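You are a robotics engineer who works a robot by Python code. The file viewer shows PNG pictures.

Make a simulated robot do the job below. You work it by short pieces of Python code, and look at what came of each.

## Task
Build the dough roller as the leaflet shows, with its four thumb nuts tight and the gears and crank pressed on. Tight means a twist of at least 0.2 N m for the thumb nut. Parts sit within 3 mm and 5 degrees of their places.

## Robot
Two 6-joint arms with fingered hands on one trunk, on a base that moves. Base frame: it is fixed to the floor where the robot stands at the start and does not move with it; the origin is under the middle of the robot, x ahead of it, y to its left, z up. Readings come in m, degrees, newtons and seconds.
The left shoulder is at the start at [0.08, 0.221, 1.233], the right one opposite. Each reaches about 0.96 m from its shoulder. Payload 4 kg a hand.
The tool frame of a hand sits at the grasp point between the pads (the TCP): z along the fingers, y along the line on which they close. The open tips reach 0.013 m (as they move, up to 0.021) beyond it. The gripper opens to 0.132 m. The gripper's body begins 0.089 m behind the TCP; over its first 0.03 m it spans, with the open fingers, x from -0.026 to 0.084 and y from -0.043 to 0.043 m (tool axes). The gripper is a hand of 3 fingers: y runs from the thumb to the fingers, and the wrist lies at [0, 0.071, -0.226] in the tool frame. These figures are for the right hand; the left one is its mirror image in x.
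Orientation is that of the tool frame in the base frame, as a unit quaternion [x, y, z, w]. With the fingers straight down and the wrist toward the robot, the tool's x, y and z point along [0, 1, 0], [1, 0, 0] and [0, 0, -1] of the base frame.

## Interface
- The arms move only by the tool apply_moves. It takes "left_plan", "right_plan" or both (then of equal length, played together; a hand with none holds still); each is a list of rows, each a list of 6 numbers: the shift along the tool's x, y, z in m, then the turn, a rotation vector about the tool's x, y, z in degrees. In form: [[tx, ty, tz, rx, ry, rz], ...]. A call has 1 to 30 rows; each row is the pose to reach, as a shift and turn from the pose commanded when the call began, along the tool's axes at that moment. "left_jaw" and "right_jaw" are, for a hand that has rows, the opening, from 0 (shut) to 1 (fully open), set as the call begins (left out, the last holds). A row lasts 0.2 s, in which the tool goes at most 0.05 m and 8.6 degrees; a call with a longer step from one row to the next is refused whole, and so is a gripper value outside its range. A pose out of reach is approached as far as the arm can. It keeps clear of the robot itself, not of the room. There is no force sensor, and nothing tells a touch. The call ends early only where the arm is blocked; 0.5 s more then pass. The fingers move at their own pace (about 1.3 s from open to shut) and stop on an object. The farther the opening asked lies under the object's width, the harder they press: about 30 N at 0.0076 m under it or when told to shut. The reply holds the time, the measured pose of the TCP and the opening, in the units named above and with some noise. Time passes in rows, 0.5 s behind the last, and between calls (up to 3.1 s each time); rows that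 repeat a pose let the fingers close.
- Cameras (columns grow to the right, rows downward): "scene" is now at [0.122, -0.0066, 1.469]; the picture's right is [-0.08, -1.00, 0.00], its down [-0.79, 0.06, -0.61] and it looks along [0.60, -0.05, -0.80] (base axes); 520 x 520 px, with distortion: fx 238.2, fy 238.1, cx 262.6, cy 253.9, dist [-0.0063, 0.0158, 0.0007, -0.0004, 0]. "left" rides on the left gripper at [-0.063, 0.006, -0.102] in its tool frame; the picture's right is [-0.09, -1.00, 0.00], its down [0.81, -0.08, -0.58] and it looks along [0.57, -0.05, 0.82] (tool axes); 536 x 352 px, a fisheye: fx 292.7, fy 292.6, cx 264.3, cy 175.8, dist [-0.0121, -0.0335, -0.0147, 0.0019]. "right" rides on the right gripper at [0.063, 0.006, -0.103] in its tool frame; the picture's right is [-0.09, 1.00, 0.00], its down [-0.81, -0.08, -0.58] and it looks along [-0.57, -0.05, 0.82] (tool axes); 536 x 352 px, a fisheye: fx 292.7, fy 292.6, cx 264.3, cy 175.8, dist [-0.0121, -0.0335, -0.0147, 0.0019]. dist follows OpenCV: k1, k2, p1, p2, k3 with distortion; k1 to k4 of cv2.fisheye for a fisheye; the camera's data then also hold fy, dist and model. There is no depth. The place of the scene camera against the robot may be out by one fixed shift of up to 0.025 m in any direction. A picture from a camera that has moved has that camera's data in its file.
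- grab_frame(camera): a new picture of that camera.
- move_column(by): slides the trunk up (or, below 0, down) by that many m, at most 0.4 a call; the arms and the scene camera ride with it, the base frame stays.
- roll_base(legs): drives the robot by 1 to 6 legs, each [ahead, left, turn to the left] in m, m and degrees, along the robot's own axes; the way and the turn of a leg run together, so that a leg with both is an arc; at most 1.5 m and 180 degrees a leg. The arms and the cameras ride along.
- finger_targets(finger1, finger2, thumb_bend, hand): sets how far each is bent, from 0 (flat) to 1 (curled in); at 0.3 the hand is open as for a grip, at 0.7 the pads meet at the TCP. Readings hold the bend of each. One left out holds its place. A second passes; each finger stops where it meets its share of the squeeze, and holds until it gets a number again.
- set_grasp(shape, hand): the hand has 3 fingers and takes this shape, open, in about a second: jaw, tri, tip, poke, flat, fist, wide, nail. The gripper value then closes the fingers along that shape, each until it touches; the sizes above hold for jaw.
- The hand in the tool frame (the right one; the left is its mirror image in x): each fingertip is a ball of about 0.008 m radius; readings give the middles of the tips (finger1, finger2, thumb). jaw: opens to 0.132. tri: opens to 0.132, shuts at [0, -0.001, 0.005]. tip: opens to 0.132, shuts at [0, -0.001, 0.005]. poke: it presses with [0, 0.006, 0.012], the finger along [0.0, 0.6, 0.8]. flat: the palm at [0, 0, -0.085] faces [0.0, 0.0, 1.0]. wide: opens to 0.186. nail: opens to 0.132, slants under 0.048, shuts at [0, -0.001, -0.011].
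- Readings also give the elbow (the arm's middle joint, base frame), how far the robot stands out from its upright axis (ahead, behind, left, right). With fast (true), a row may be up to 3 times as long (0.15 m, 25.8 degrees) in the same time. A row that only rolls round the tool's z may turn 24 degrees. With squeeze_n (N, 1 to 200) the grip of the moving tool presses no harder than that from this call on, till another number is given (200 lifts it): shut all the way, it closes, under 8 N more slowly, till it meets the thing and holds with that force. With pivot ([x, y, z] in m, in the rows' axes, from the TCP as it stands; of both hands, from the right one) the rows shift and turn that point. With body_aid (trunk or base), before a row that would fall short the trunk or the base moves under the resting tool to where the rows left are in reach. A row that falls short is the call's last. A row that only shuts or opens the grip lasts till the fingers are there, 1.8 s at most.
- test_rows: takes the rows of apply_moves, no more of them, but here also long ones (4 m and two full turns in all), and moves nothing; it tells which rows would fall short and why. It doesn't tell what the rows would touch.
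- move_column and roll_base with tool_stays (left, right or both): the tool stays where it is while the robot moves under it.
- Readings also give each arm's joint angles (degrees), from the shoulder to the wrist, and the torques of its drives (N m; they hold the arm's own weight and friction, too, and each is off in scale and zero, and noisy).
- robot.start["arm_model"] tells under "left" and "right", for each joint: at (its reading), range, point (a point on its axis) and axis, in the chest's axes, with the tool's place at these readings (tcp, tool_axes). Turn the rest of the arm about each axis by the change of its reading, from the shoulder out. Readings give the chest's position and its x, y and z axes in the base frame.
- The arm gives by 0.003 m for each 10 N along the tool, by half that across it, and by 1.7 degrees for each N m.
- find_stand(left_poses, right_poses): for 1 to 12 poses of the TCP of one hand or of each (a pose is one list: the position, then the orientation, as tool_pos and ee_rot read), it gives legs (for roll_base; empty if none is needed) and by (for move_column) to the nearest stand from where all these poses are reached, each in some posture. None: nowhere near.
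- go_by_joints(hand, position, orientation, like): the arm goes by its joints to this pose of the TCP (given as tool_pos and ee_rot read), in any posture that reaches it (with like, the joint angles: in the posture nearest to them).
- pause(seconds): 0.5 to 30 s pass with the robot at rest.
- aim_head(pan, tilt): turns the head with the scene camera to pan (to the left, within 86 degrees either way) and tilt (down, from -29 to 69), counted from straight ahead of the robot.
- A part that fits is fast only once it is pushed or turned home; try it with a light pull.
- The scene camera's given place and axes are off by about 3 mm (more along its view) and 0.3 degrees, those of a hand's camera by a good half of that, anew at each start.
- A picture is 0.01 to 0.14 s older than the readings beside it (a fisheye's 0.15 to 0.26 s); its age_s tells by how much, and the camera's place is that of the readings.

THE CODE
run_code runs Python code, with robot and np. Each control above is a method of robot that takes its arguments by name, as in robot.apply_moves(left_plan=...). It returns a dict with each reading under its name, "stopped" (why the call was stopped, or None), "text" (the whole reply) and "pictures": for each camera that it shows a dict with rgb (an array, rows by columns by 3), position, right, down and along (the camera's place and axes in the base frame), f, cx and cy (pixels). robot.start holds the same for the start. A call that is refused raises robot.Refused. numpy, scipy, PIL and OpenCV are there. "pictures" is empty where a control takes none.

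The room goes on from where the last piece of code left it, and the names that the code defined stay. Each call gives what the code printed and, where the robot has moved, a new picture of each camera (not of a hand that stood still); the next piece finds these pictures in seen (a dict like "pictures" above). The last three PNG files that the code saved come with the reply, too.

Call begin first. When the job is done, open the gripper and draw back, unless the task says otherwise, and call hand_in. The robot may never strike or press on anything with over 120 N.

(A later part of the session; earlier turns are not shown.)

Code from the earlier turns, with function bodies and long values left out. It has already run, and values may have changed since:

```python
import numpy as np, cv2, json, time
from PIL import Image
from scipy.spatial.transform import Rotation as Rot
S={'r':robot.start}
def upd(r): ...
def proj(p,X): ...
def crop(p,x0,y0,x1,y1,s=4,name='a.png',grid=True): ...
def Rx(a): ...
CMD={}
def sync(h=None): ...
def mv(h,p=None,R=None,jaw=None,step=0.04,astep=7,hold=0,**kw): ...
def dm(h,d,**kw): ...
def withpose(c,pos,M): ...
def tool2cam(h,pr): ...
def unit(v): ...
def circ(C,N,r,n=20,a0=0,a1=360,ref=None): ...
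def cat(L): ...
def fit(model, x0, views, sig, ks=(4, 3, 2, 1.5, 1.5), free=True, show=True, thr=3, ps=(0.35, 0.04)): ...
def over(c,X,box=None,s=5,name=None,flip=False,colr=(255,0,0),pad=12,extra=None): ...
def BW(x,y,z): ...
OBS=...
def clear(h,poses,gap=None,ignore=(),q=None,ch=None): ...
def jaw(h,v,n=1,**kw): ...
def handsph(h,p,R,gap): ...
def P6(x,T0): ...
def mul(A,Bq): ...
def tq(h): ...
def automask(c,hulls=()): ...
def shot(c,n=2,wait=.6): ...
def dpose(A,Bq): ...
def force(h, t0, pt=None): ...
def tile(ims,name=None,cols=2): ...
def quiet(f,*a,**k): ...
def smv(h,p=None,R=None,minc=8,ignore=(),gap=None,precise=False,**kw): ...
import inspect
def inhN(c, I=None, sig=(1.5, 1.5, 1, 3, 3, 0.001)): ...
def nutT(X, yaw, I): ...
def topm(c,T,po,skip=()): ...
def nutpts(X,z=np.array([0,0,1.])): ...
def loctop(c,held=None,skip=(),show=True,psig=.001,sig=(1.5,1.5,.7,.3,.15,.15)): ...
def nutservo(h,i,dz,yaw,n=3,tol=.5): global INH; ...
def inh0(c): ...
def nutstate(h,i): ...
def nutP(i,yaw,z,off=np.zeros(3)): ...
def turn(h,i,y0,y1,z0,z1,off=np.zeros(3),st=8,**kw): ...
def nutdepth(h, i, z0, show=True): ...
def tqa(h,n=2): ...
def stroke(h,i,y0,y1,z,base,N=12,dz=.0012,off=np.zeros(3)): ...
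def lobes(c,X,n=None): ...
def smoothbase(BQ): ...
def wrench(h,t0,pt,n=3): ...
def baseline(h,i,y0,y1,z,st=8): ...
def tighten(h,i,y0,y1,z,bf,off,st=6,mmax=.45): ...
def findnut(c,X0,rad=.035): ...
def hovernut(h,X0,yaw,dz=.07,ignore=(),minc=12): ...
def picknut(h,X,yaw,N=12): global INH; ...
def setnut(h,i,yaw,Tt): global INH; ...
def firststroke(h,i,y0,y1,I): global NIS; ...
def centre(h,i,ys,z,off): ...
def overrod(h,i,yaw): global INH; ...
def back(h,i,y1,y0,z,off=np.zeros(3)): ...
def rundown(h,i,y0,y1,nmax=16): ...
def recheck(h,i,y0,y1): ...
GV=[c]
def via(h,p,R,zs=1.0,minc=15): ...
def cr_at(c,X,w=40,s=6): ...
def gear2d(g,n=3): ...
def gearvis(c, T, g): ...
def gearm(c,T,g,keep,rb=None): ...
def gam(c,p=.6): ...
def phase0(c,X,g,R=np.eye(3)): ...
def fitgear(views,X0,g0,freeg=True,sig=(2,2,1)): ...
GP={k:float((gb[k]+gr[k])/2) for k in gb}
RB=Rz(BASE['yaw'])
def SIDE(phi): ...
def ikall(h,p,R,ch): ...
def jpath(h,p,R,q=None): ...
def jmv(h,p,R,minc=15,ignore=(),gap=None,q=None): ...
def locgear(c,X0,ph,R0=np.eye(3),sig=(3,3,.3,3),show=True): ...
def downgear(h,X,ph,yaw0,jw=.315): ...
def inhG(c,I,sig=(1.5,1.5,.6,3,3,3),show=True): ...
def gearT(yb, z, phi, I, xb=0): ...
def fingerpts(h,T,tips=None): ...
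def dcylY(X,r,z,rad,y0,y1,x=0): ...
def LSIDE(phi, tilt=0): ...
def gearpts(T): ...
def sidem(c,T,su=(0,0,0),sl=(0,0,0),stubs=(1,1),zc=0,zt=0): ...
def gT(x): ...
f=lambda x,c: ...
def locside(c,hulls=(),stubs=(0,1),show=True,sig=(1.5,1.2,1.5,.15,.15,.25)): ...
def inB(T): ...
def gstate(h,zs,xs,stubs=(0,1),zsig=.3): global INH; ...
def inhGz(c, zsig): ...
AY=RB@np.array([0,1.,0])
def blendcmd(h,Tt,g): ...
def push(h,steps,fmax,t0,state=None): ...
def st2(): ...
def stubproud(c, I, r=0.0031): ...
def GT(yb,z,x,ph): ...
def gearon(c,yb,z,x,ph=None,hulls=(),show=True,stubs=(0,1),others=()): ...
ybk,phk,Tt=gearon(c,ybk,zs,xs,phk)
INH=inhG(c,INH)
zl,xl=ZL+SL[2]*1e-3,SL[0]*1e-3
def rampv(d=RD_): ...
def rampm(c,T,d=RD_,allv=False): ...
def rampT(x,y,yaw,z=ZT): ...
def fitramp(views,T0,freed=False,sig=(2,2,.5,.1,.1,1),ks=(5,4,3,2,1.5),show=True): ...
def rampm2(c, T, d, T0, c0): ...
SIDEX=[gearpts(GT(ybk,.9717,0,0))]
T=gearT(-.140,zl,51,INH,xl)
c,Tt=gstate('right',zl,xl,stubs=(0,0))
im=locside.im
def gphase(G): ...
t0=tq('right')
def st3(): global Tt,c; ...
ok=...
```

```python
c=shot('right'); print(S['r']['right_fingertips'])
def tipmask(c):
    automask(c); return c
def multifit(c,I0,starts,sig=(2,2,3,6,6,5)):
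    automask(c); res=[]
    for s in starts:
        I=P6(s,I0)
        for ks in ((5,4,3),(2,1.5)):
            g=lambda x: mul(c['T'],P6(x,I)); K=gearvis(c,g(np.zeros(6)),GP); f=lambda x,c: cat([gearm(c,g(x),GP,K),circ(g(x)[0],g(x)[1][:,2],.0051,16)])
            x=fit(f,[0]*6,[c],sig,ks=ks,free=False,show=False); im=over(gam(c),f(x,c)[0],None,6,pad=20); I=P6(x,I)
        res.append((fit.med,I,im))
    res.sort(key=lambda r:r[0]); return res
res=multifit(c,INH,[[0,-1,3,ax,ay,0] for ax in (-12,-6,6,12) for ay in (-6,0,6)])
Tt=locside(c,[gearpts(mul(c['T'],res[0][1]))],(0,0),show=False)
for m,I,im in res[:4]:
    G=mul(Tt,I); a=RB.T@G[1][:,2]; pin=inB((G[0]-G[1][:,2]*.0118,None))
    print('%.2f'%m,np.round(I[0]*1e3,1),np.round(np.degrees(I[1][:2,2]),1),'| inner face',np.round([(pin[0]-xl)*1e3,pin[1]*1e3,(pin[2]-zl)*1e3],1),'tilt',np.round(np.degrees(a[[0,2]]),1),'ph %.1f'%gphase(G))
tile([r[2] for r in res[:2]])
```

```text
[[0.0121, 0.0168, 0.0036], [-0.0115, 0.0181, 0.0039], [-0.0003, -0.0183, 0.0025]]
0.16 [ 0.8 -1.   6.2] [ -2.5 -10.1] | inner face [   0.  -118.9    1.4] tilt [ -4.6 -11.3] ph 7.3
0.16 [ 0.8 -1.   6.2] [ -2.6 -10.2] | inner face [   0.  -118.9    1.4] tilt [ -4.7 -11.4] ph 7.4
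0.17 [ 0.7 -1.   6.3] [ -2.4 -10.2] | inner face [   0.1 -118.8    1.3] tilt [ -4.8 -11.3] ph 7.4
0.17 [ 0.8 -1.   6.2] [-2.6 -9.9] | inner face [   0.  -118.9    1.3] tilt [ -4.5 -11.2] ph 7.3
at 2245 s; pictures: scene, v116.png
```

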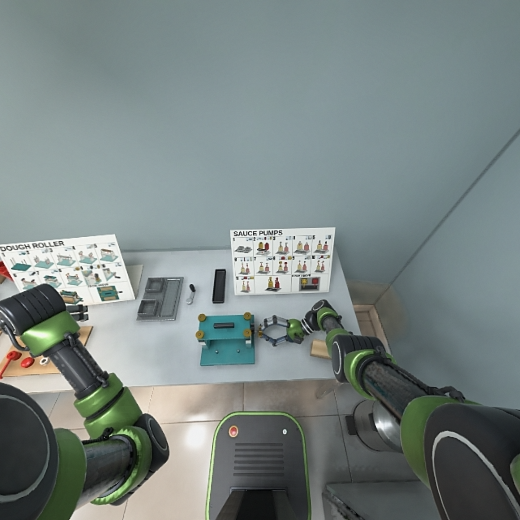

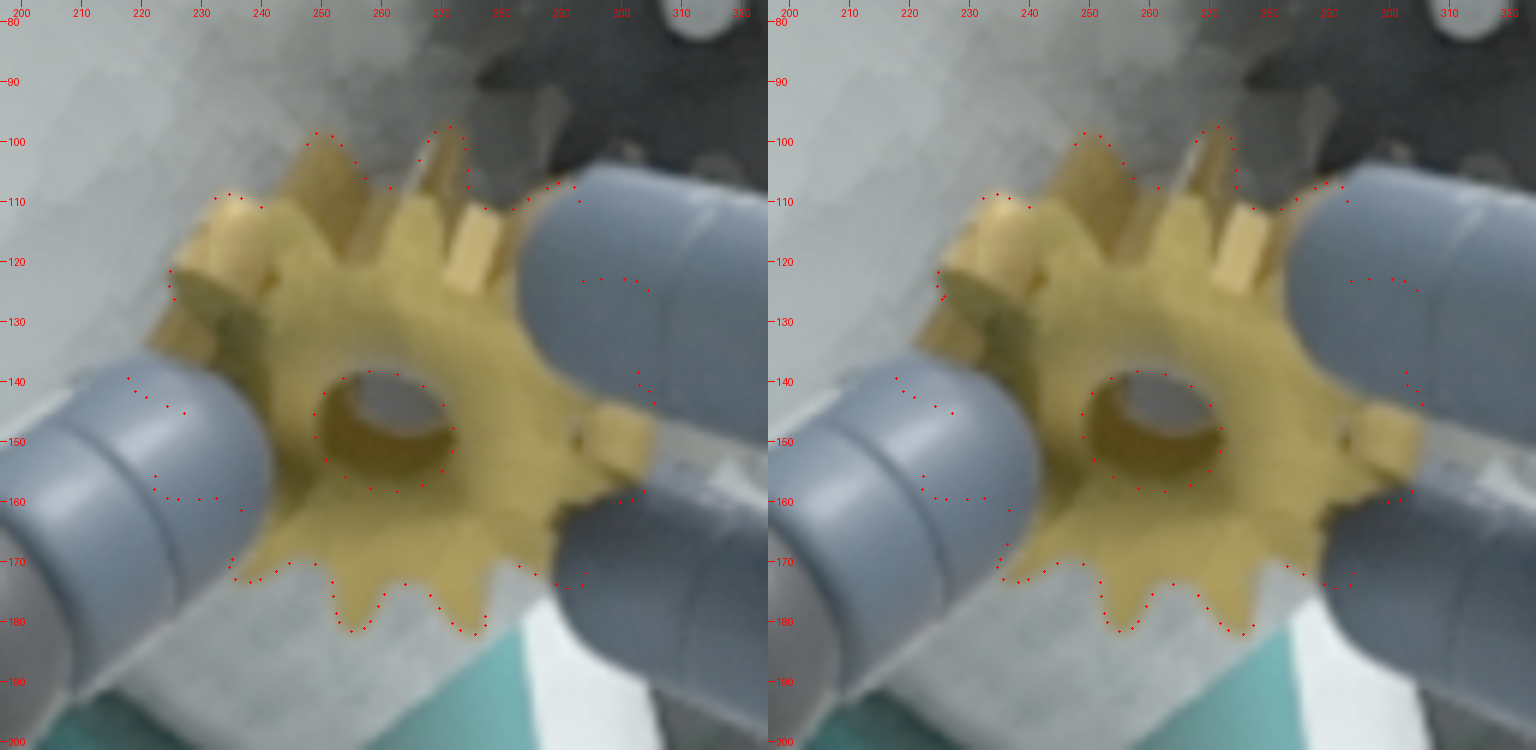

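```python
zl=.9376; INH=res[0][1]
def gnow(h='right'):
    global INH,c,Tt
    c=shot(h); r=multifit(c,INH,[[0]*6,[0,0,2,0,0,0],[0,0,0,5,0,0],[0,0,0,-5,0,0]],sig=(1.5,1.5,2,4,4,4)); INH=r[0][1]; gnow.im=r[0][2]
    Tt=locside(c,[gearpts(mul(c['T'],INH))],(0,0),show=False); G=mul(Tt,INH); a=RB.T@G[1][:,2]; pin=inB((G[0]-G[1][:,2]*.0118,None))
    print('   px %.2f'%r[0][0],np.round(INH[0]*1e3,1),np.round(np.degrees(INH[1][:2,2]),1),'| inner face',np.round([(pin[0]-xl)*1e3,pin[1]*1e3,(pin[2]-zl)*1e3],1),'tilt',np.round(np.degrees(a[[0,2]]),1),'ph %.1f'%gphase(G),'tips',np.round(np.array(S['r'][h+'_fingertips'])[:,1]*1e3))
    return G
G=mul(Tt,INH); ims=[]
for k in range(4):
    v=np.cross(G[1][:,2],-AY); n=np.degrees(np.linalg.norm(v))
    if n<2.5: break
    Rr=Rot.from_rotvec(unit(v)*np.radians(min(3,n))).as_matrix(); pv=BW(xl,-.1215,zl); p,R=CMD['right']
    mv('right',pv+Rr@(p-pv),Rr@R,step=.004,astep=2); print(np.round(RB.T@force('right',t0)[:3],1)); G=gnow(); ims.append(gnow.im)
tile(ims,cols=2)
```

```text
[ 0.4 -4.7  2.6]
   px 0.17 [ 0.9 -1.   6. ] [ -2.5 -10.3] | inner face [  -0.1 -118.3    0.8] tilt [-3.7 -8.7] ph 6.9 tips [ 17.  18. -18.]
[ 0.2 -2.   3.7]
   px 0.14 [ 0.9 -0.8  6.3] [-2.2 -9.7] | inner face [   0.  -117.2    0.6] tilt [-2.4 -5.3] ph 6.9 tips [ 17.  18. -18.]
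[ 2.  -0.5  3.1]
   px 0.11 [ 1.1 -0.7  6.4] [-1.5 -9.9] | inner face [  -0.3 -116.7    0.6] tilt [-1.7 -2.3] ph 6.6 tips [ 16.  18. -18.]
[ 1.5 -0.6  2.2]
   px 0.17 [ 1. -1.  7.] [-1.7 -9.9] | inner face [  -0.2 -116.     0.2] tilt [-0.2 -0. ] ph 7.2 tips [ 16.  18. -18.]
at 2251 s; pictures: scene, right, v117.png
```

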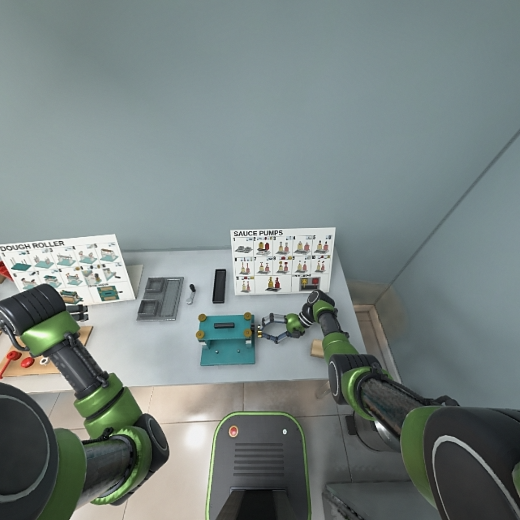

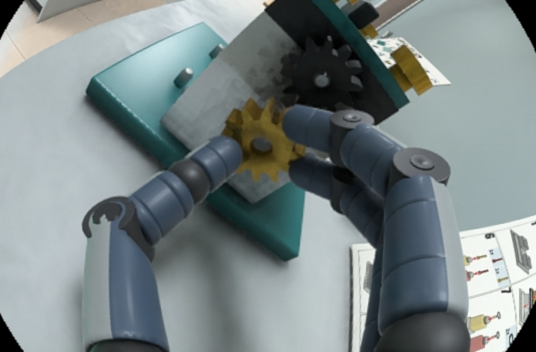

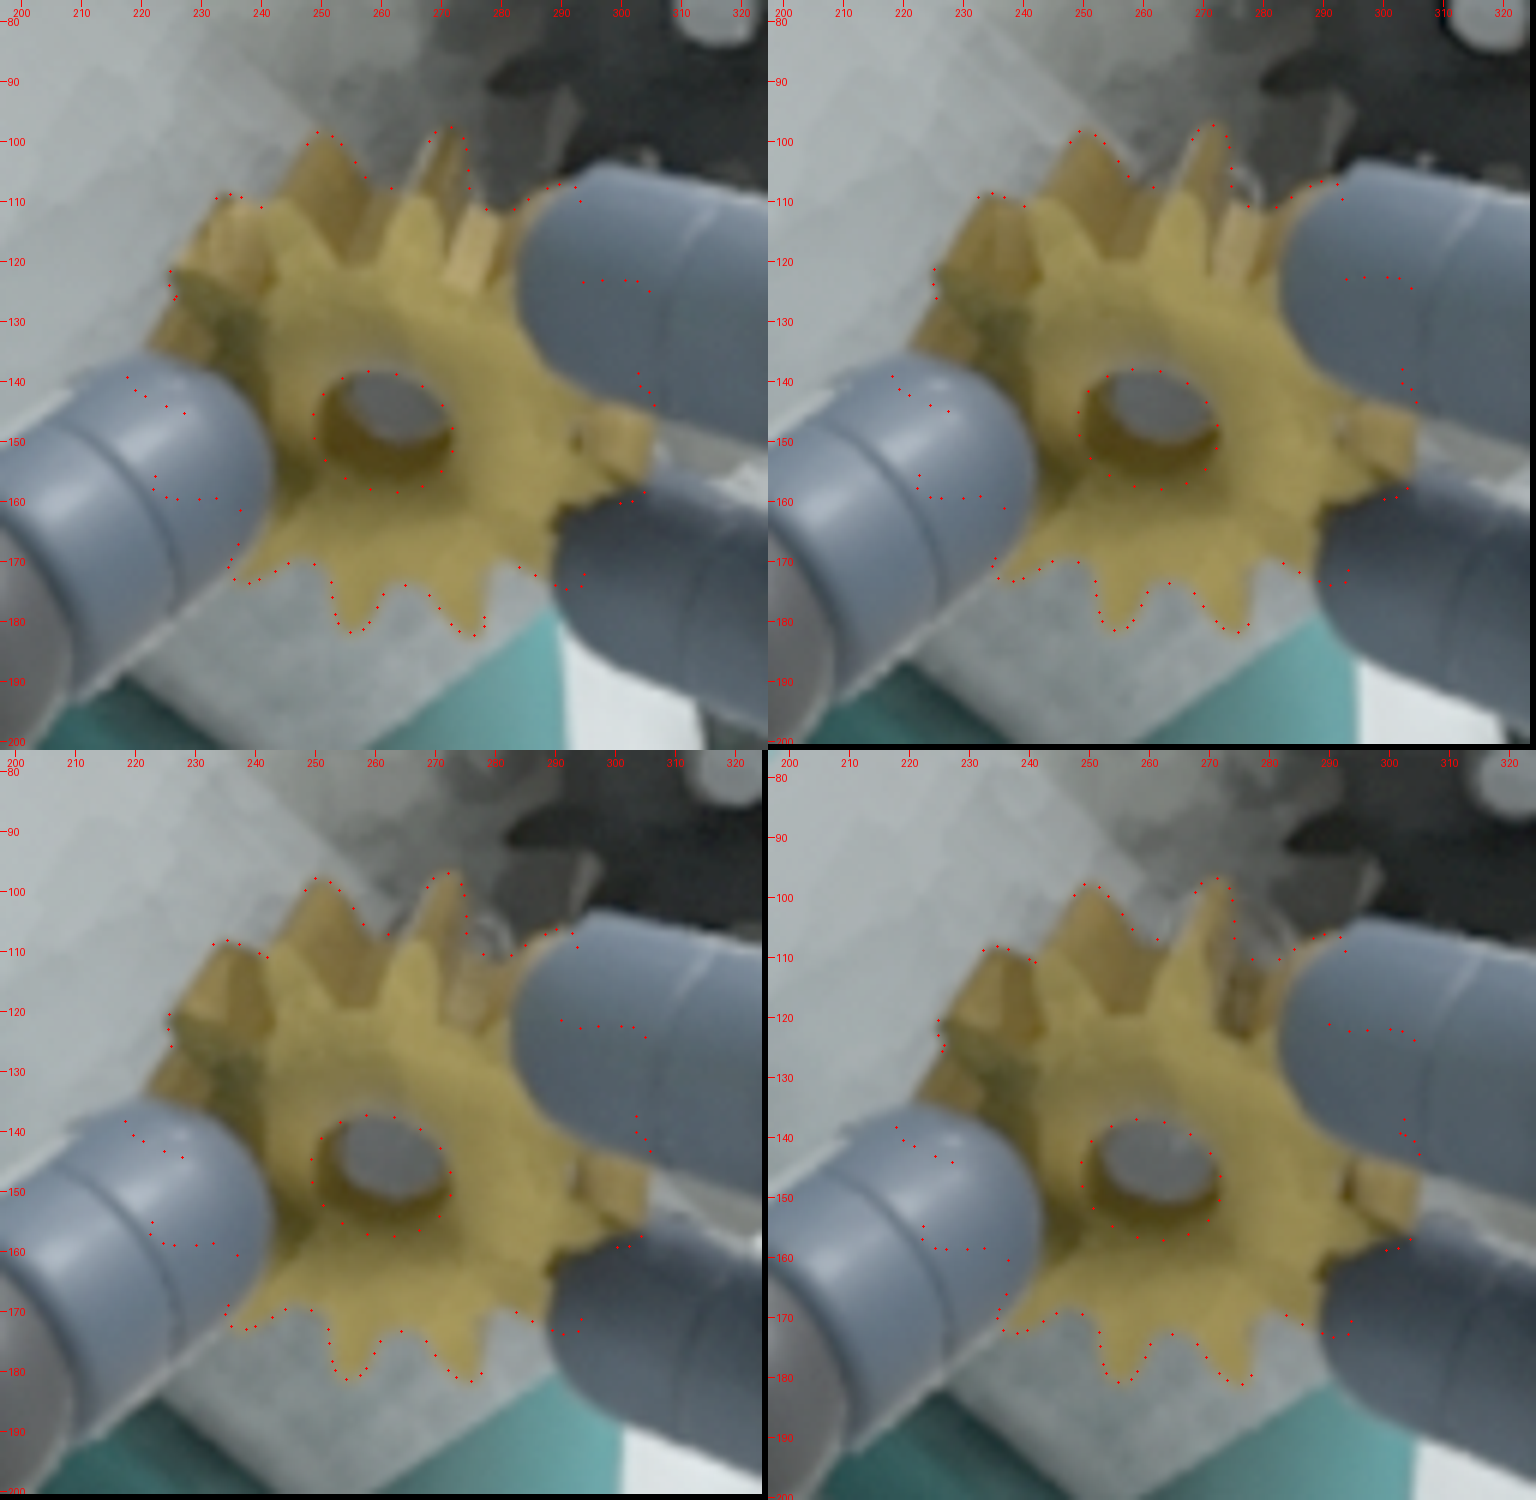

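```python
def rollabout(h,deg,z,x):
    Rr=Rot.from_rotvec(-AY*np.radians(deg)).as_matrix(); pv=BW(x,-.11,z); p,R=CMD[h]; mv(h,pv+Rr@(p-pv),Rr@R,step=.004,astep=3)
rollabout('right',-1,zl,xl); dm('right',[.0004,0,.0005],step=.004)
def st4():
    global G
    G=gnow(); print('   finger to black gear',dcylY(*fingerpts('right',Tt),.9717,.019,-.1035,-.091))
ok=push('right',[.002,.002,.003,.003,.002,.002,.002],4.5,t0,st4)
tile([locside.im,gnow.im])
```

```text
y -132.3 F(base) [ 1.5 -1.6  2.7] M [0.05 0.09 0.13] err [1.3 0.8 1.1]
   px 0.14 [ 0.9 -1.1  6.9] [ -2.3 -10.2] | inner face [  -0.2 -114.2    0.4] tilt [ 0.5 -0.9] ph 5.6 tips [ 16.  18. -18.]
   finger to black gear 13.8
y -130.3 F(base) [ 1.5 -2.   2.7] M [0.08 0.1  0.09] err [-0.8 -0.9  1. ]
   px 0.10 [ 1.2 -1.   6.5] [-1.8 -9.7] | inner face [  -0.4 -112.8    0.5] tilt [ 0.4 -0.1] ph 5.5 tips [ 16.  18. -18.]
   finger to black gear 12.0
y -127.3 F(base) [ 1.7 -1.9  3. ] M [0.07 0.1  0.09] err [-0.1  1.1  1.7]
   px 0.21 [ 1.2 -0.9  6.1] [-2.8 -9.4] | inner face [  -0.7 -109.4    0.8] tilt [ 1.4 -0.5] ph 5.2 tips [ 16.  18. -18.]
   finger to black gear 8.3
y -124.3 F(base) [ 0.9 -1.6  2.6] M [0.09 0.09 0.01] err [-0.9 -0.9  0.3]
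   px 0.15 [ 1.4 -0.9  5.4] [-4.2 -9.7] | inner face [  -0.8 -107.4    1.3] tilt [ 2.3 -1.7] ph 5.1 tips [ 16.  18. -18.]
   finger to black gear 5.6
y -122.3 F(base) [ 2.1 -1.3  0.9] M [0.08 0.07 0.1 ] err [-1.1  1.2  1.9]
   px 0.15 [ 1.1 -1.   6.4] [-3.2 -9.2] | inner face [  -1.2 -104.3    0.9] tilt [ 1.8 -0.5] ph 4.8 tips [ 16.  17. -18.]
   finger to black gear 3.3
y -120.3 F(base) [ 1.2 -0.3 -0.1] M [0.07 0.1  0.04] err [-1.   0.8  2.4]
   px 0.18 [ 1.1 -1.4  6.6] [ -2.5 -11.6] | inner face [  -0.9 -101.8    1.1] tilt [-0.4 -1.9] ph 5.8 tips [ 16.  17. -18.]
   finger to black gear 1.0
y -118.3 F(base) [ 1.3 -1.9  0. ] M [0.06 0.06 0.13] err [ 0.3 -1.   1.7]
   px 0.14 [ 1.  -1.7  6.8] [ -2.5 -11.5] | inner face [  -0.6 -100.7    1. ] tilt [-0.2 -1.9] ph 5.5 tips [ 14.  17. -19.]
   finger to black gear 0.2
at 2261 s; pictures: scene, right, v118.png
```

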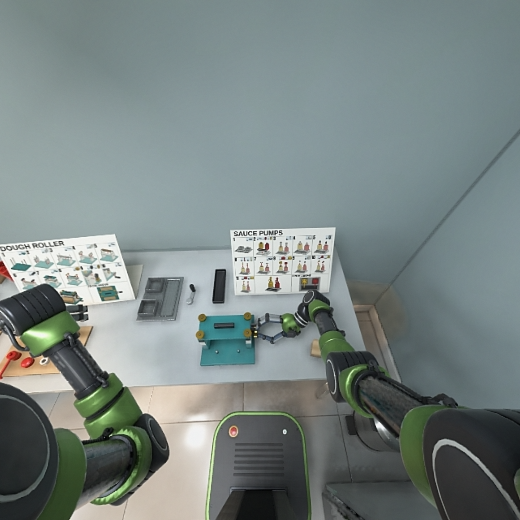

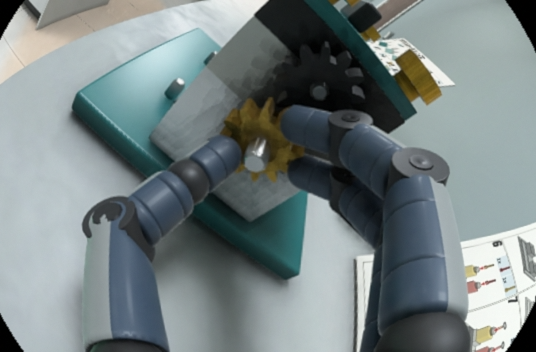

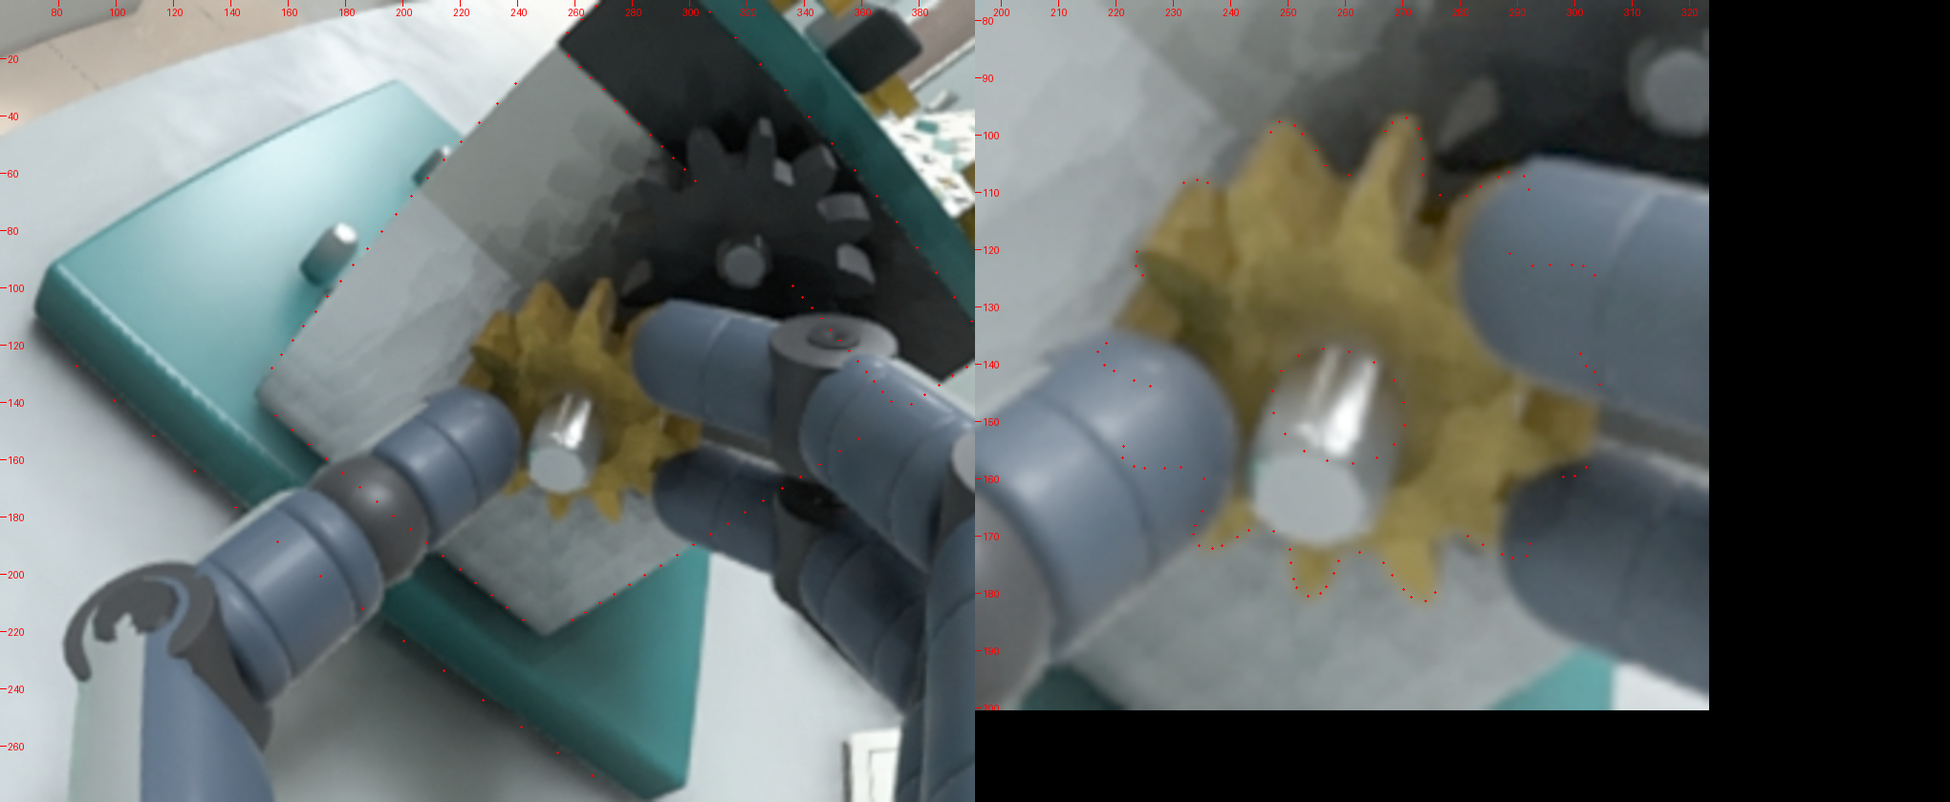

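```python
jaw('right',.28); dm('right',-AY*.008,step=.004); sync('right')
IP=(np.array([0,.0032,.0127]),(Rx(2)@np.diag([1.,-1,-1])))   # gear face against the fingertips, in the tool frame
mv('right',*gearT(-.1175,zl,51,IP,xl),step=.006,astep=3)
def both(c,show=True):
    global ybk,phk,ybr,phb_,Tt,SIDEX
    SIDEX=[gearpts(GT(ybk,.9717,0,0)),gearpts(GT(ybr,zl,xl,0))]
    stub=np.vstack([circ(BW(xl,y,zl),AY,.006,12)[0] for y in (-.103,-.123)])
    ybr,phb_,Tt=gearon(c,ybr,zl,xl,phb_,stubs=(0,0),others=[stub]); im=gearon.im
    ybk,phk,_=gearon(c,ybk,.9717,0,phk,stubs=(0,0),others=[gearpts(GT(ybr,zl,xl,0))]); both.ims=[im,gearon.im]
    print('mesh error %.1f deg'%((phb_-(15-phk)+15)%30-15))
ybr,phb_=-.1125,5.5
c=shot('right'); both(c); tile(both.ims); print(dpose(Tt,CMD['right']))
```

```text
gear outer face y -112.4 phase 2.8 off [-0.27  0.17] px 0.16 proud 0.0
gear outer face y -105.0 phase 9.9 off [-0.    0.13] px 0.16 proud 0.9
mesh error -2.3 deg
(array([2.67, 0.35, 0.99]), array([-0.31, -0.11, -0.16]))
at 2266 s; pictures: scene, right, v119.png
```

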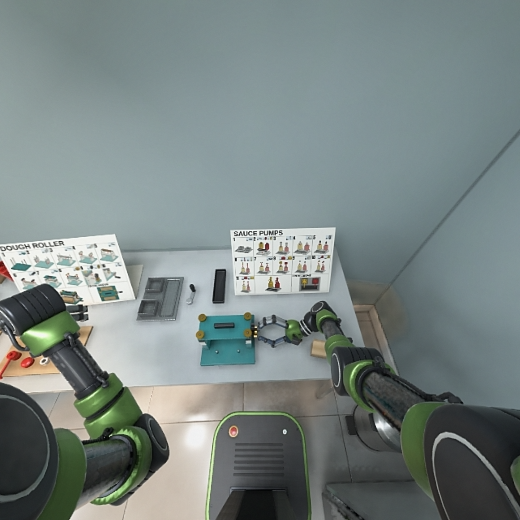

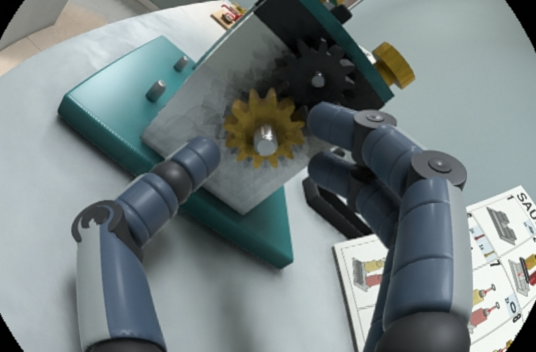

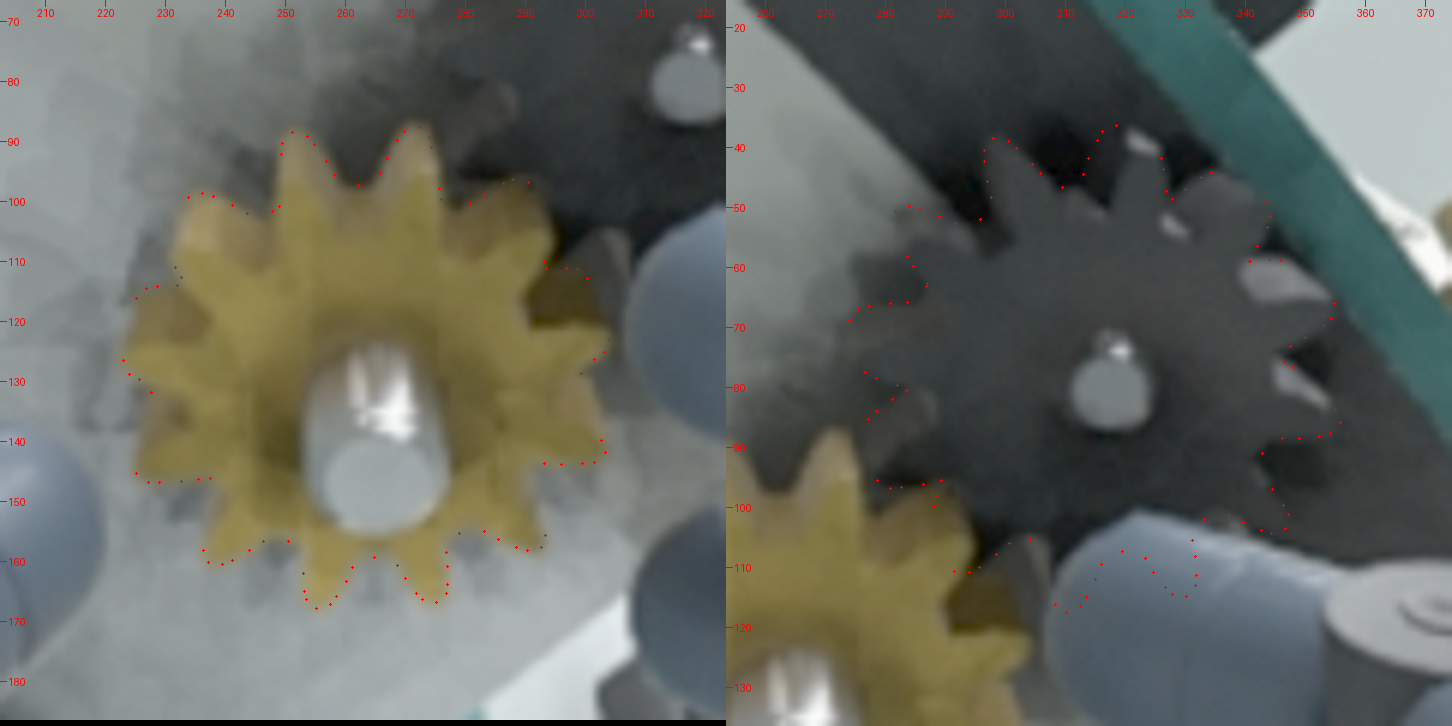

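```python
blendcmd('right',Tt,.75); mv('right',*gearT(-.1165,zl,51,IP,xl),step=.004)
jaw('right',.035,squeeze_n=8); print(S['r']['right_fingertips'])
t0=tq('right')
def st5():
    global c,Tt
    c=shot('right'); Tt=locside(c,[gearpts(GT(ybr,zl,xl,0))],(0,0),show=False); P=mul(Tt,IP); e=inB(P)
    print('    tips plane',np.round([(e[0]-xl)*1e3,e[1]*1e3,(e[2]-zl)*1e3],1),'tips',np.round(np.array(S['r']['right_fingertips'])[:,1:]*1e3).tolist(),'corr',dpose(Tt,c['T'])[0])
st5()
push('right',[.002,.002,.002],4,t0,st5)
rollabout('right',2,zl,xl)
push('right',[.002]*6,9,t0,st5)
tile([Image.fromarray(gam(c,.8)['rgb'][20:240,150:400]).resize((1000,880),Image.LANCZOS)])
```

```text
[[0.0121, 0.0108, 0.0054], [-0.0121, 0.0112, 0.0051], [0.0003, -0.0107, 0.0038]]
    tips plane [   0.1 -117.1    0.3] tips [[10.0, 6.0], [11.0, 5.0], [-11.0, 5.0]] corr [ 0.46 -0.58 -0.42]
y -127.1 F(base) [-0.2 -1.6  0.3] M [-0.02 -0.    0.06] err [ 0.  -0.3  0.3]
    tips plane [   0.4 -115.8    0.4] tips [[10.0, 6.0], [11.0, 5.0], [-11.0, 5.0]] corr [ 0.47 -0.71  0.26]
y -125.1 F(base) [-0.2 -1.4  0.3] M [-0.02 -0.03  0.07] err [ 1.1 -0.4  0.7]
    tips plane [   0.4 -114.3    0.5] tips [[10.0, 6.0], [11.0, 5.0], [-10.0, 3.0]] corr [ 0.05 -0.85  0.25]
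y -123.1 F(base) [-0.4 -1.3  0.3] M [ 0.02 -0.02 -0.06] err [ 0.9 -0.7 -0.7]
    tips plane [   0.7 -111.9   -0.2] tips [[10.0, 6.0], [11.0, 5.0], [-10.0, 3.0]] corr [ 0.07 -0.63  0.26]
y -121.1 F(base) [ 0.1 -1.3  0.4] M [-0.   -0.04  0.07] err [-0.   0.2  0.7]
    tips plane [  -0.  -108.9    0.4] tips [[10.0, 5.0], [11.0, 5.0], [-10.0, 3.0]] corr [-0.33 -0.71  0.81]
y -119.1 F(base) [ 0.3 -0.5  0.5] M [-0.03  0.01  0.06] err [ 0.2 -0.2  0.8]
    tips plane [   0.1 -106.7    0.5] tips [[10.0, 5.0], [11.0, 5.0], [-12.0, 4.0]] corr [ 0.24 -0.28  0.45]
y -117.1 F(base) [ 0.3 -3.9 -0.7] M [ 0.02 -0.06  0.06] err [-1.3 -1.5  0.8]
    tips plane [  -0.5 -106.6    0.3] tips [[10.0, 5.0], [11.0, 5.0], [-11.0, 4.0]] corr [ 0.87 -0.36 -0.6 ]
y -115.1 F(base) [-0.5 -5.2 -0.2] M [-0.05  0.01  0.05] err [-1.3 -3.   0.5]
    tips plane [  -0.5 -106.2   -0. ] tips [[10.0, 5.0], [11.0, 5.0], [-11.0, 4.0]] corr [ 0.8   0.08 -0.59]
y -113.1 F(base) [-0.6 -7.4  0.4] M [-0.1  -0.01  0.1 ] err [ 0.3 -4.3 -0.4]
    tips plane [  -0.2 -106.1    0.1] tips [[10.0, 5.0], [11.0, 5.0], [-11.0, 4.0]] corr [ 0.12 -0.58 -0.09]
y -111.1 F(base) [ -1.  -10.8   0.4] M [-0.1  -0.05  0.11] err [ 0.6 -6.8 -0.5]
    tips plane [  -0.  -106.3    0.2] tips [[10.0, 5.0], [11.0, 5.0], [-11.0, 4.0]] corr [-0.02 -0.87  0.22]
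contact
at 2280 s; pictures: scene, right, v120.png
```

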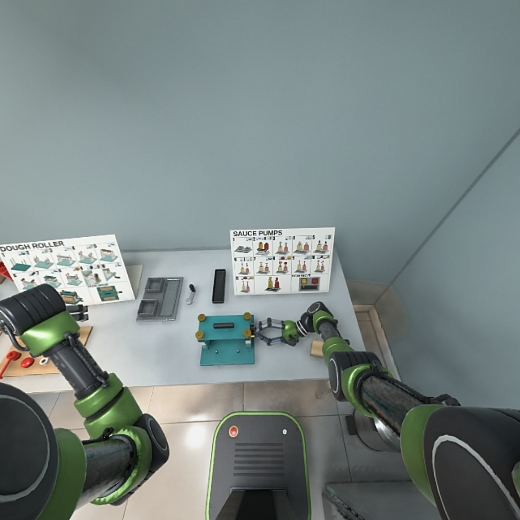

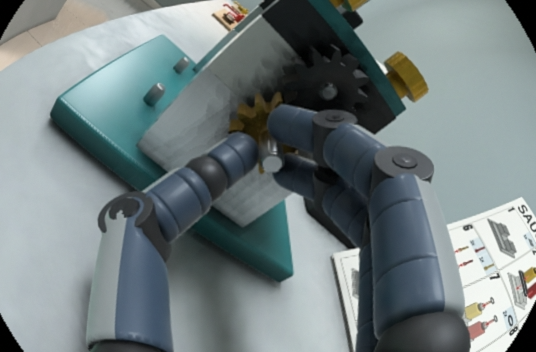

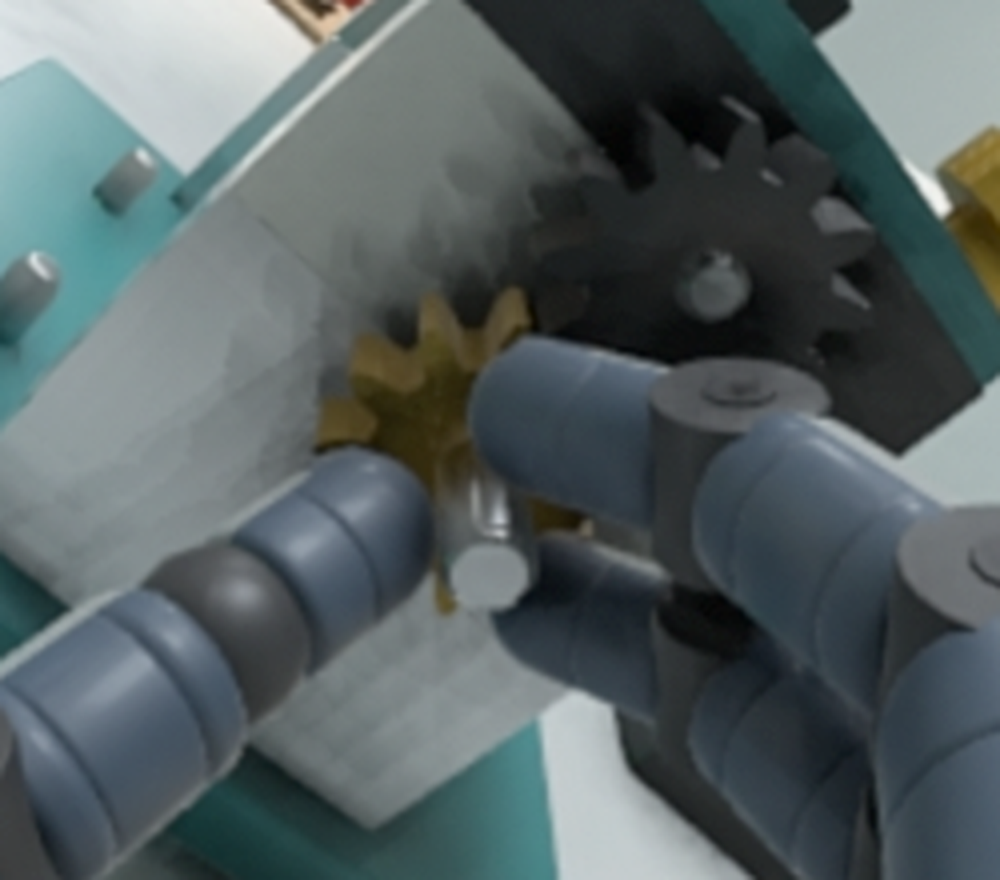

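```python
dm('right',-AY*.013,step=.004); jaw('right',.3)
ybr=-.105; c=shot('right'); both(c); tile(both.ims)
def lowerend(c,Tt):
    v=withpose(c,*tool2cam(c['cam'],Tt)); g=cv2.GaussianBlur(v['rgb'].astype(np.float32),(0,0),.6)[...,2]; best=[]
    def samp(P): a=proj(v,P).astype(np.float32); return cv2.remap(g,a[None,:,0],a[None,:,1],cv2.INTER_LINEAR)[0]
    for y in np.arange(-126,-117,.1):
        C=BW(xl,y*1e-3,zl); best.append((float(np.abs(samp(circ(C,AY,.0037,24)[0])-samp(circ(C,AY,.0045,24)[0])).mean()),round(y,1)))
    return max(best)[1]
print('lower stub end',lowerend(c,Tt))
```

```text
gear outer face y -104.4 phase 5.0 off [-0.44  0.33] px 0.20 proud 4.9
gear outer face y -104.3 phase 9.3 off [-0.38  0.2 ] px 0.14 proud 1.1
mesh error -0.7 deg
lower stub end -123.5
at 2283 s; pictures: scene, right, v121.png
```

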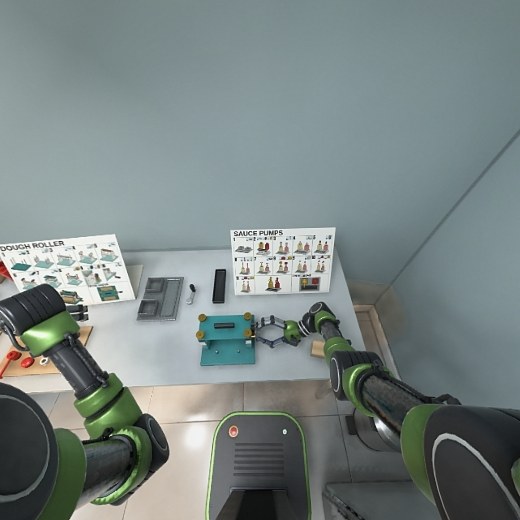

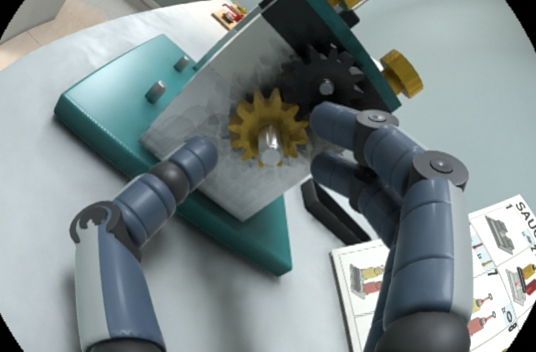

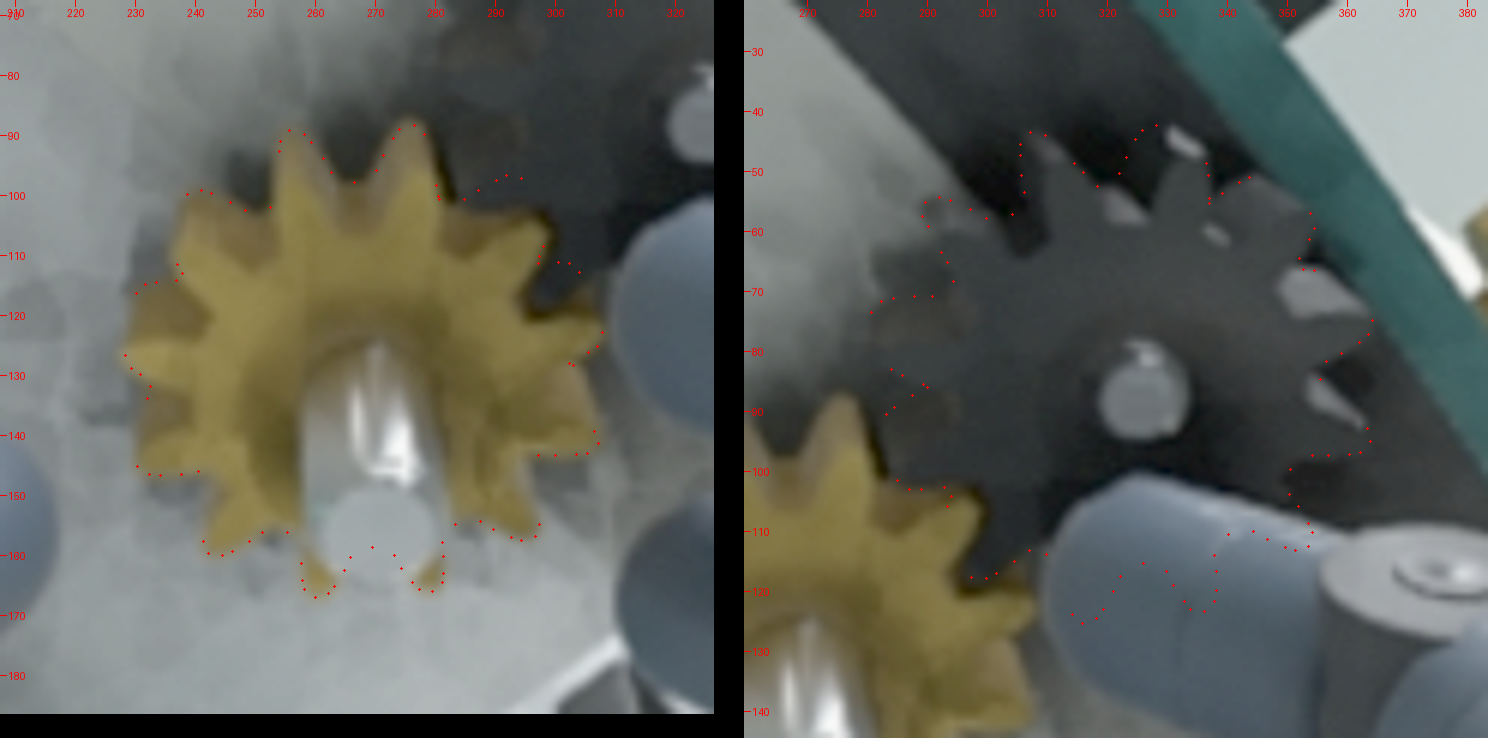

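```python
IP=(np.array([0,.0032,.0143]),IP[1])
blendcmd('right',Tt,.5); jaw('right',.035,squeeze_n=8); mv('right',*gearT(-.108,zl,51,IP,xl),step=.004); t0=tq('right')
push('right',[.003,.003,.003,.002,.002,.002,.002,.0015],17.5,t0,st5)
dm('right',-AY*.019,step=.004); jaw('right',.3)
c=shot('right'); both(c); print('lower stub end',lowerend(c,Tt),dpose(Tt,c['T'])); tile(both.ims)
```

```text
y -119.2 F(base) [-0.2 -0.8  0.6] M [-0.08  0.03  0.09] err [ 0.2  1.1 -0. ]
    tips plane [  -0.  -105.2    0.1] tips [[10.0, 5.0], [10.0, 5.0], [-12.0, 4.0]] corr [ 0.37 -0.55  0.56]
y -116.2 F(base) [-1.5 -3.2 -0.1] M [-0.11  0.07  0.05] err [-0.2 -1.  -0.9]
    tips plane [  -0.7 -104.8   -1.1] tips [[10.0, 5.0], [10.0, 6.0], [-11.0, 4.0]] corr [-0.18 -1.32 -0.36]
y -113.2 F(base) [-0.6 -6.8  0.7] M [-0.14  0.03  0.12] err [ 0.2 -3.5 -0.7]
    tips plane [   0.6 -103.5   -1.1] tips [[10.0, 5.0], [11.0, 5.0], [-11.0, 3.0]] corr [ 0.5  -0.26  0.28]
y -111.2 F(base) [ -1.5 -11.9   0.8] M [-0.16  0.03  0.13] err [ 0.1 -6.1 -1.1]
    tips plane [  -0.8 -104.5   -1.4] tips [[11.0, 4.0], [11.0, 5.0], [-10.0, 4.0]] corr [ 0.23 -0.41 -0.41]
y -109.2 F(base) [ -0.7 -13.    0.1] M [-0.24  0.04  0.3 ] err [-0.2 -8.7 -1. ]
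    tips plane [  -0.3 -104.2   -0.6] tips [[11.0, 4.0], [11.0, 5.0], [-11.0, 4.0]] corr [ 0.35 -0.43  0.1 ]
y -107.2 F(base) [ -1.  -17.4  -0.3] M [-0.21  0.    0.2 ] err [ -0.4 -10.6  -1.7]
    tips plane [  -0.8 -104.1   -1.4] tips [[11.0, 4.0], [10.0, 5.0], [-10.0, 4.0]] corr [ 0.28 -0.35 -0.4 ]
(array([ -0. , -13. ,  -1.3]), array([-0.33,  0.22,  0.12]))
Traceback (most recent call last):
  File "code202", line 8, in push
    dm(h,AY*s,step=.004); F=force(h,t0); Fb=RB.T@F[:3]; print('y %.1f'%(inB(CMD[h])[1]*1e3),'F(base)',np.round(Fb,1),'M',np.round(F[3:],2),'err',err(h)[0])
    ~~^^^^^^^^^^^^^^^^^^
  File "code7", line 44, in dm
    def dm(h,d,**kw): return mv(h,CMD[h][0]+np.array(d,float),**kw)
                             ~~^^^^^^^^^^^^^^^^^^^^^^^^^^^^^^^^^^^^
  File "code7", line 43, in mv
    return play(h,interp(CMD[h],(p,R),step,astep)+[(p,R)]*hold,jaw,**kw)
  File "code74", line 20, in play
    if np.linalg.norm(p-CMD[h][0])>tol or ang(R,CMD[h][1])>3: print(err(h)); sync(h); raise Exception('fell short')
                                                                                      ^^^^^^^^^^^^^^^^^^^^^^^^^^^^^
Exception: fell short
at 2294 s; pictures: scene, right, left
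```

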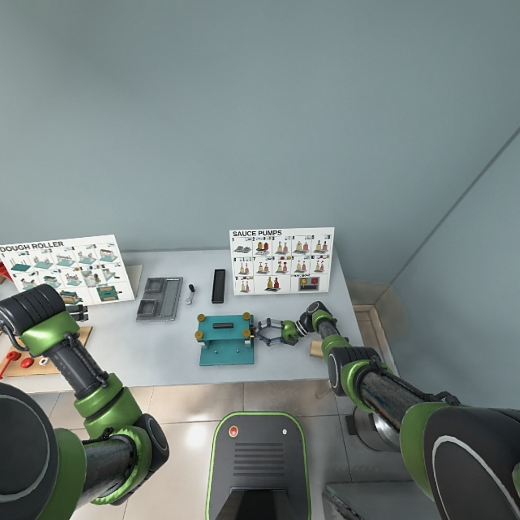

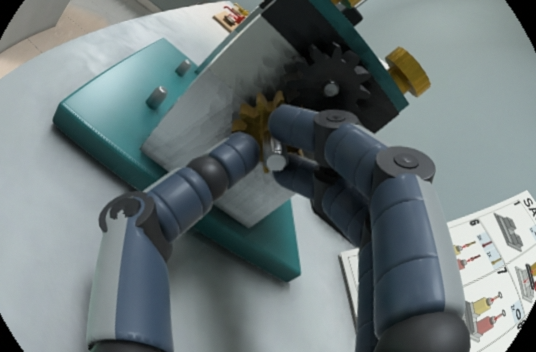

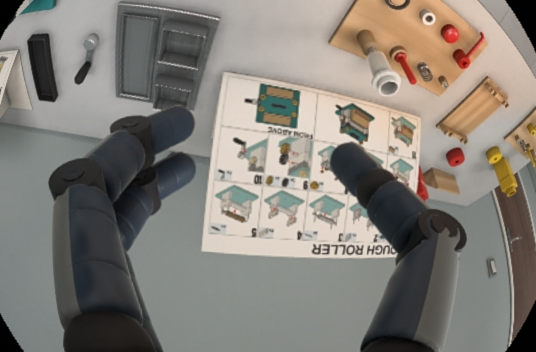

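```python
def rel(h,d,n):
    R=CMD[h][1]; rows=[list(map(float,np.r_[R.T@(np.array(d)*(k+1)/n),0,0,0])) for k in range(n)]; upd(robot.apply_moves(**{h+'_plan':rows})); sync(h)
print(np.round(RB.T@force('right',t0)[:3],1))
rel('right',-AY*.021,5); jaw('right',.3)
c=shot('right'); both(c); print('lower stub end',lowerend(c,Tt),dpose(Tt,c['T'])); tile(both.ims)
```

```text
[ -1.8 -22.1   0.5]
gear outer face y -104.0 phase 5.0 off [-0.31  0.35] px 0.19 proud 4.7
gear outer face y -105.0 phase 9.1 off [0.07 0.06] px 0.15 proud 1.9
mesh error -0.9 deg
lower stub end -123.3 (array([ 0.05, -0.08, -0.62]), array([-0.01,  0.14,  0.14]))
at 2297 s; pictures: scene, right, left, v122.png
```

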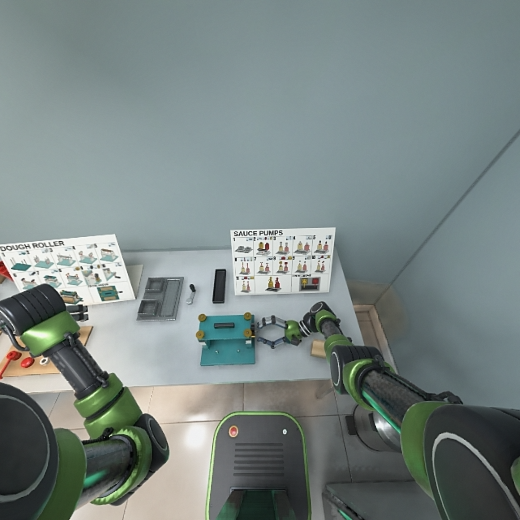

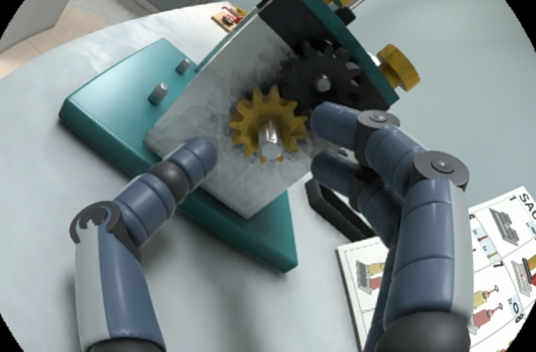

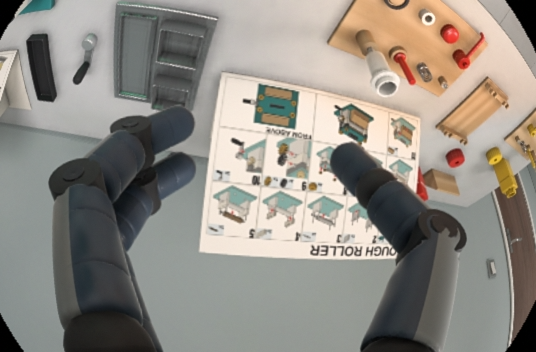

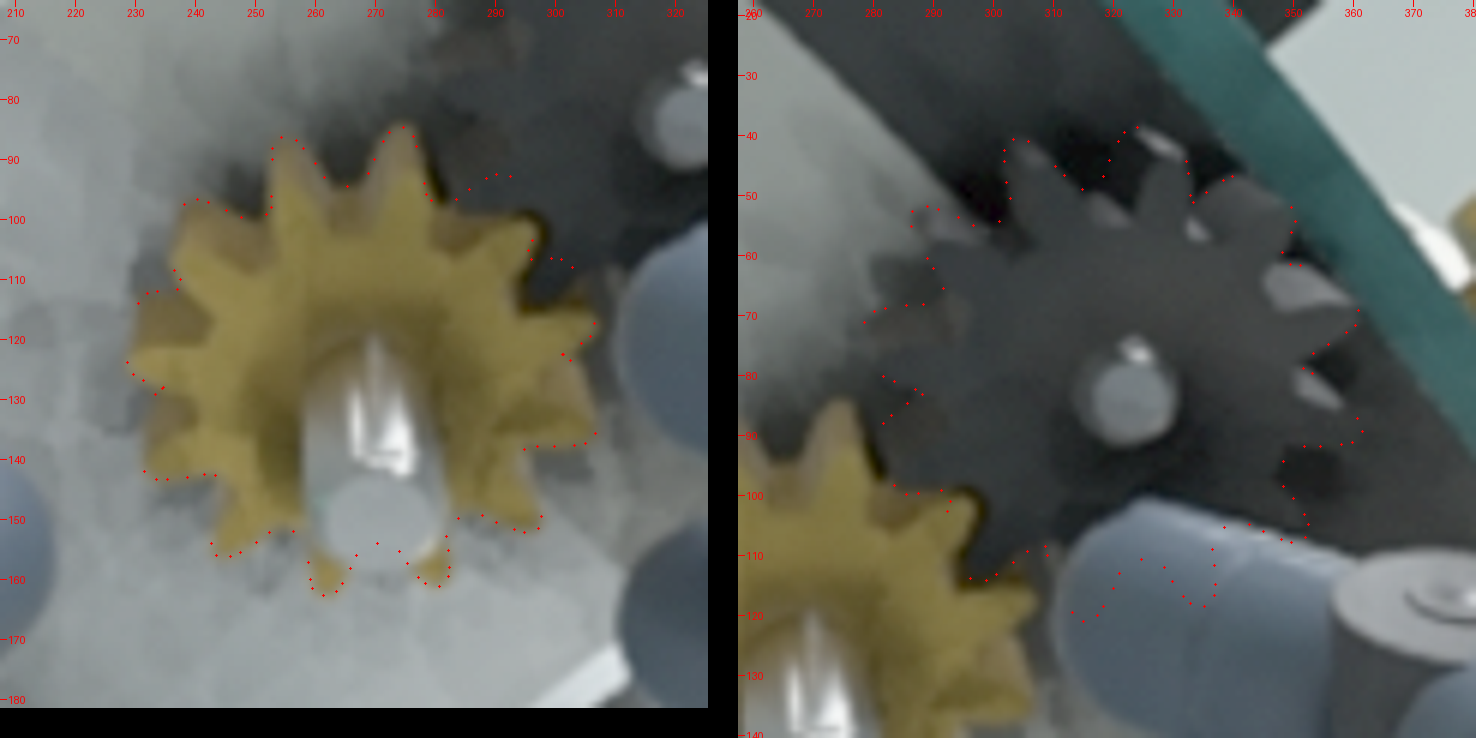

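```python
OBS['gearK']=(tuple(BW(0,-.098,0)[:2]),2.2,(.019,.007),.991)
CM=np.array([.727,-.417,.885])
cl=shot('left')
tile([cr_at(GV[2],CM,55,5.8),cr_at(GV[5],CM,55,5.8),cr_at(GV[0],CM,55,5.8),cr_at(GV[3],CM,55,5.8),crop(gam(cl,1),215,85,325,195,5.8,None).rotate(180)],cols=3)
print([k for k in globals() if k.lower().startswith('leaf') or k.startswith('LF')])
```

```text
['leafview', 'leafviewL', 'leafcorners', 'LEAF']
at 2298 s; pictures: scene, v123.png
```

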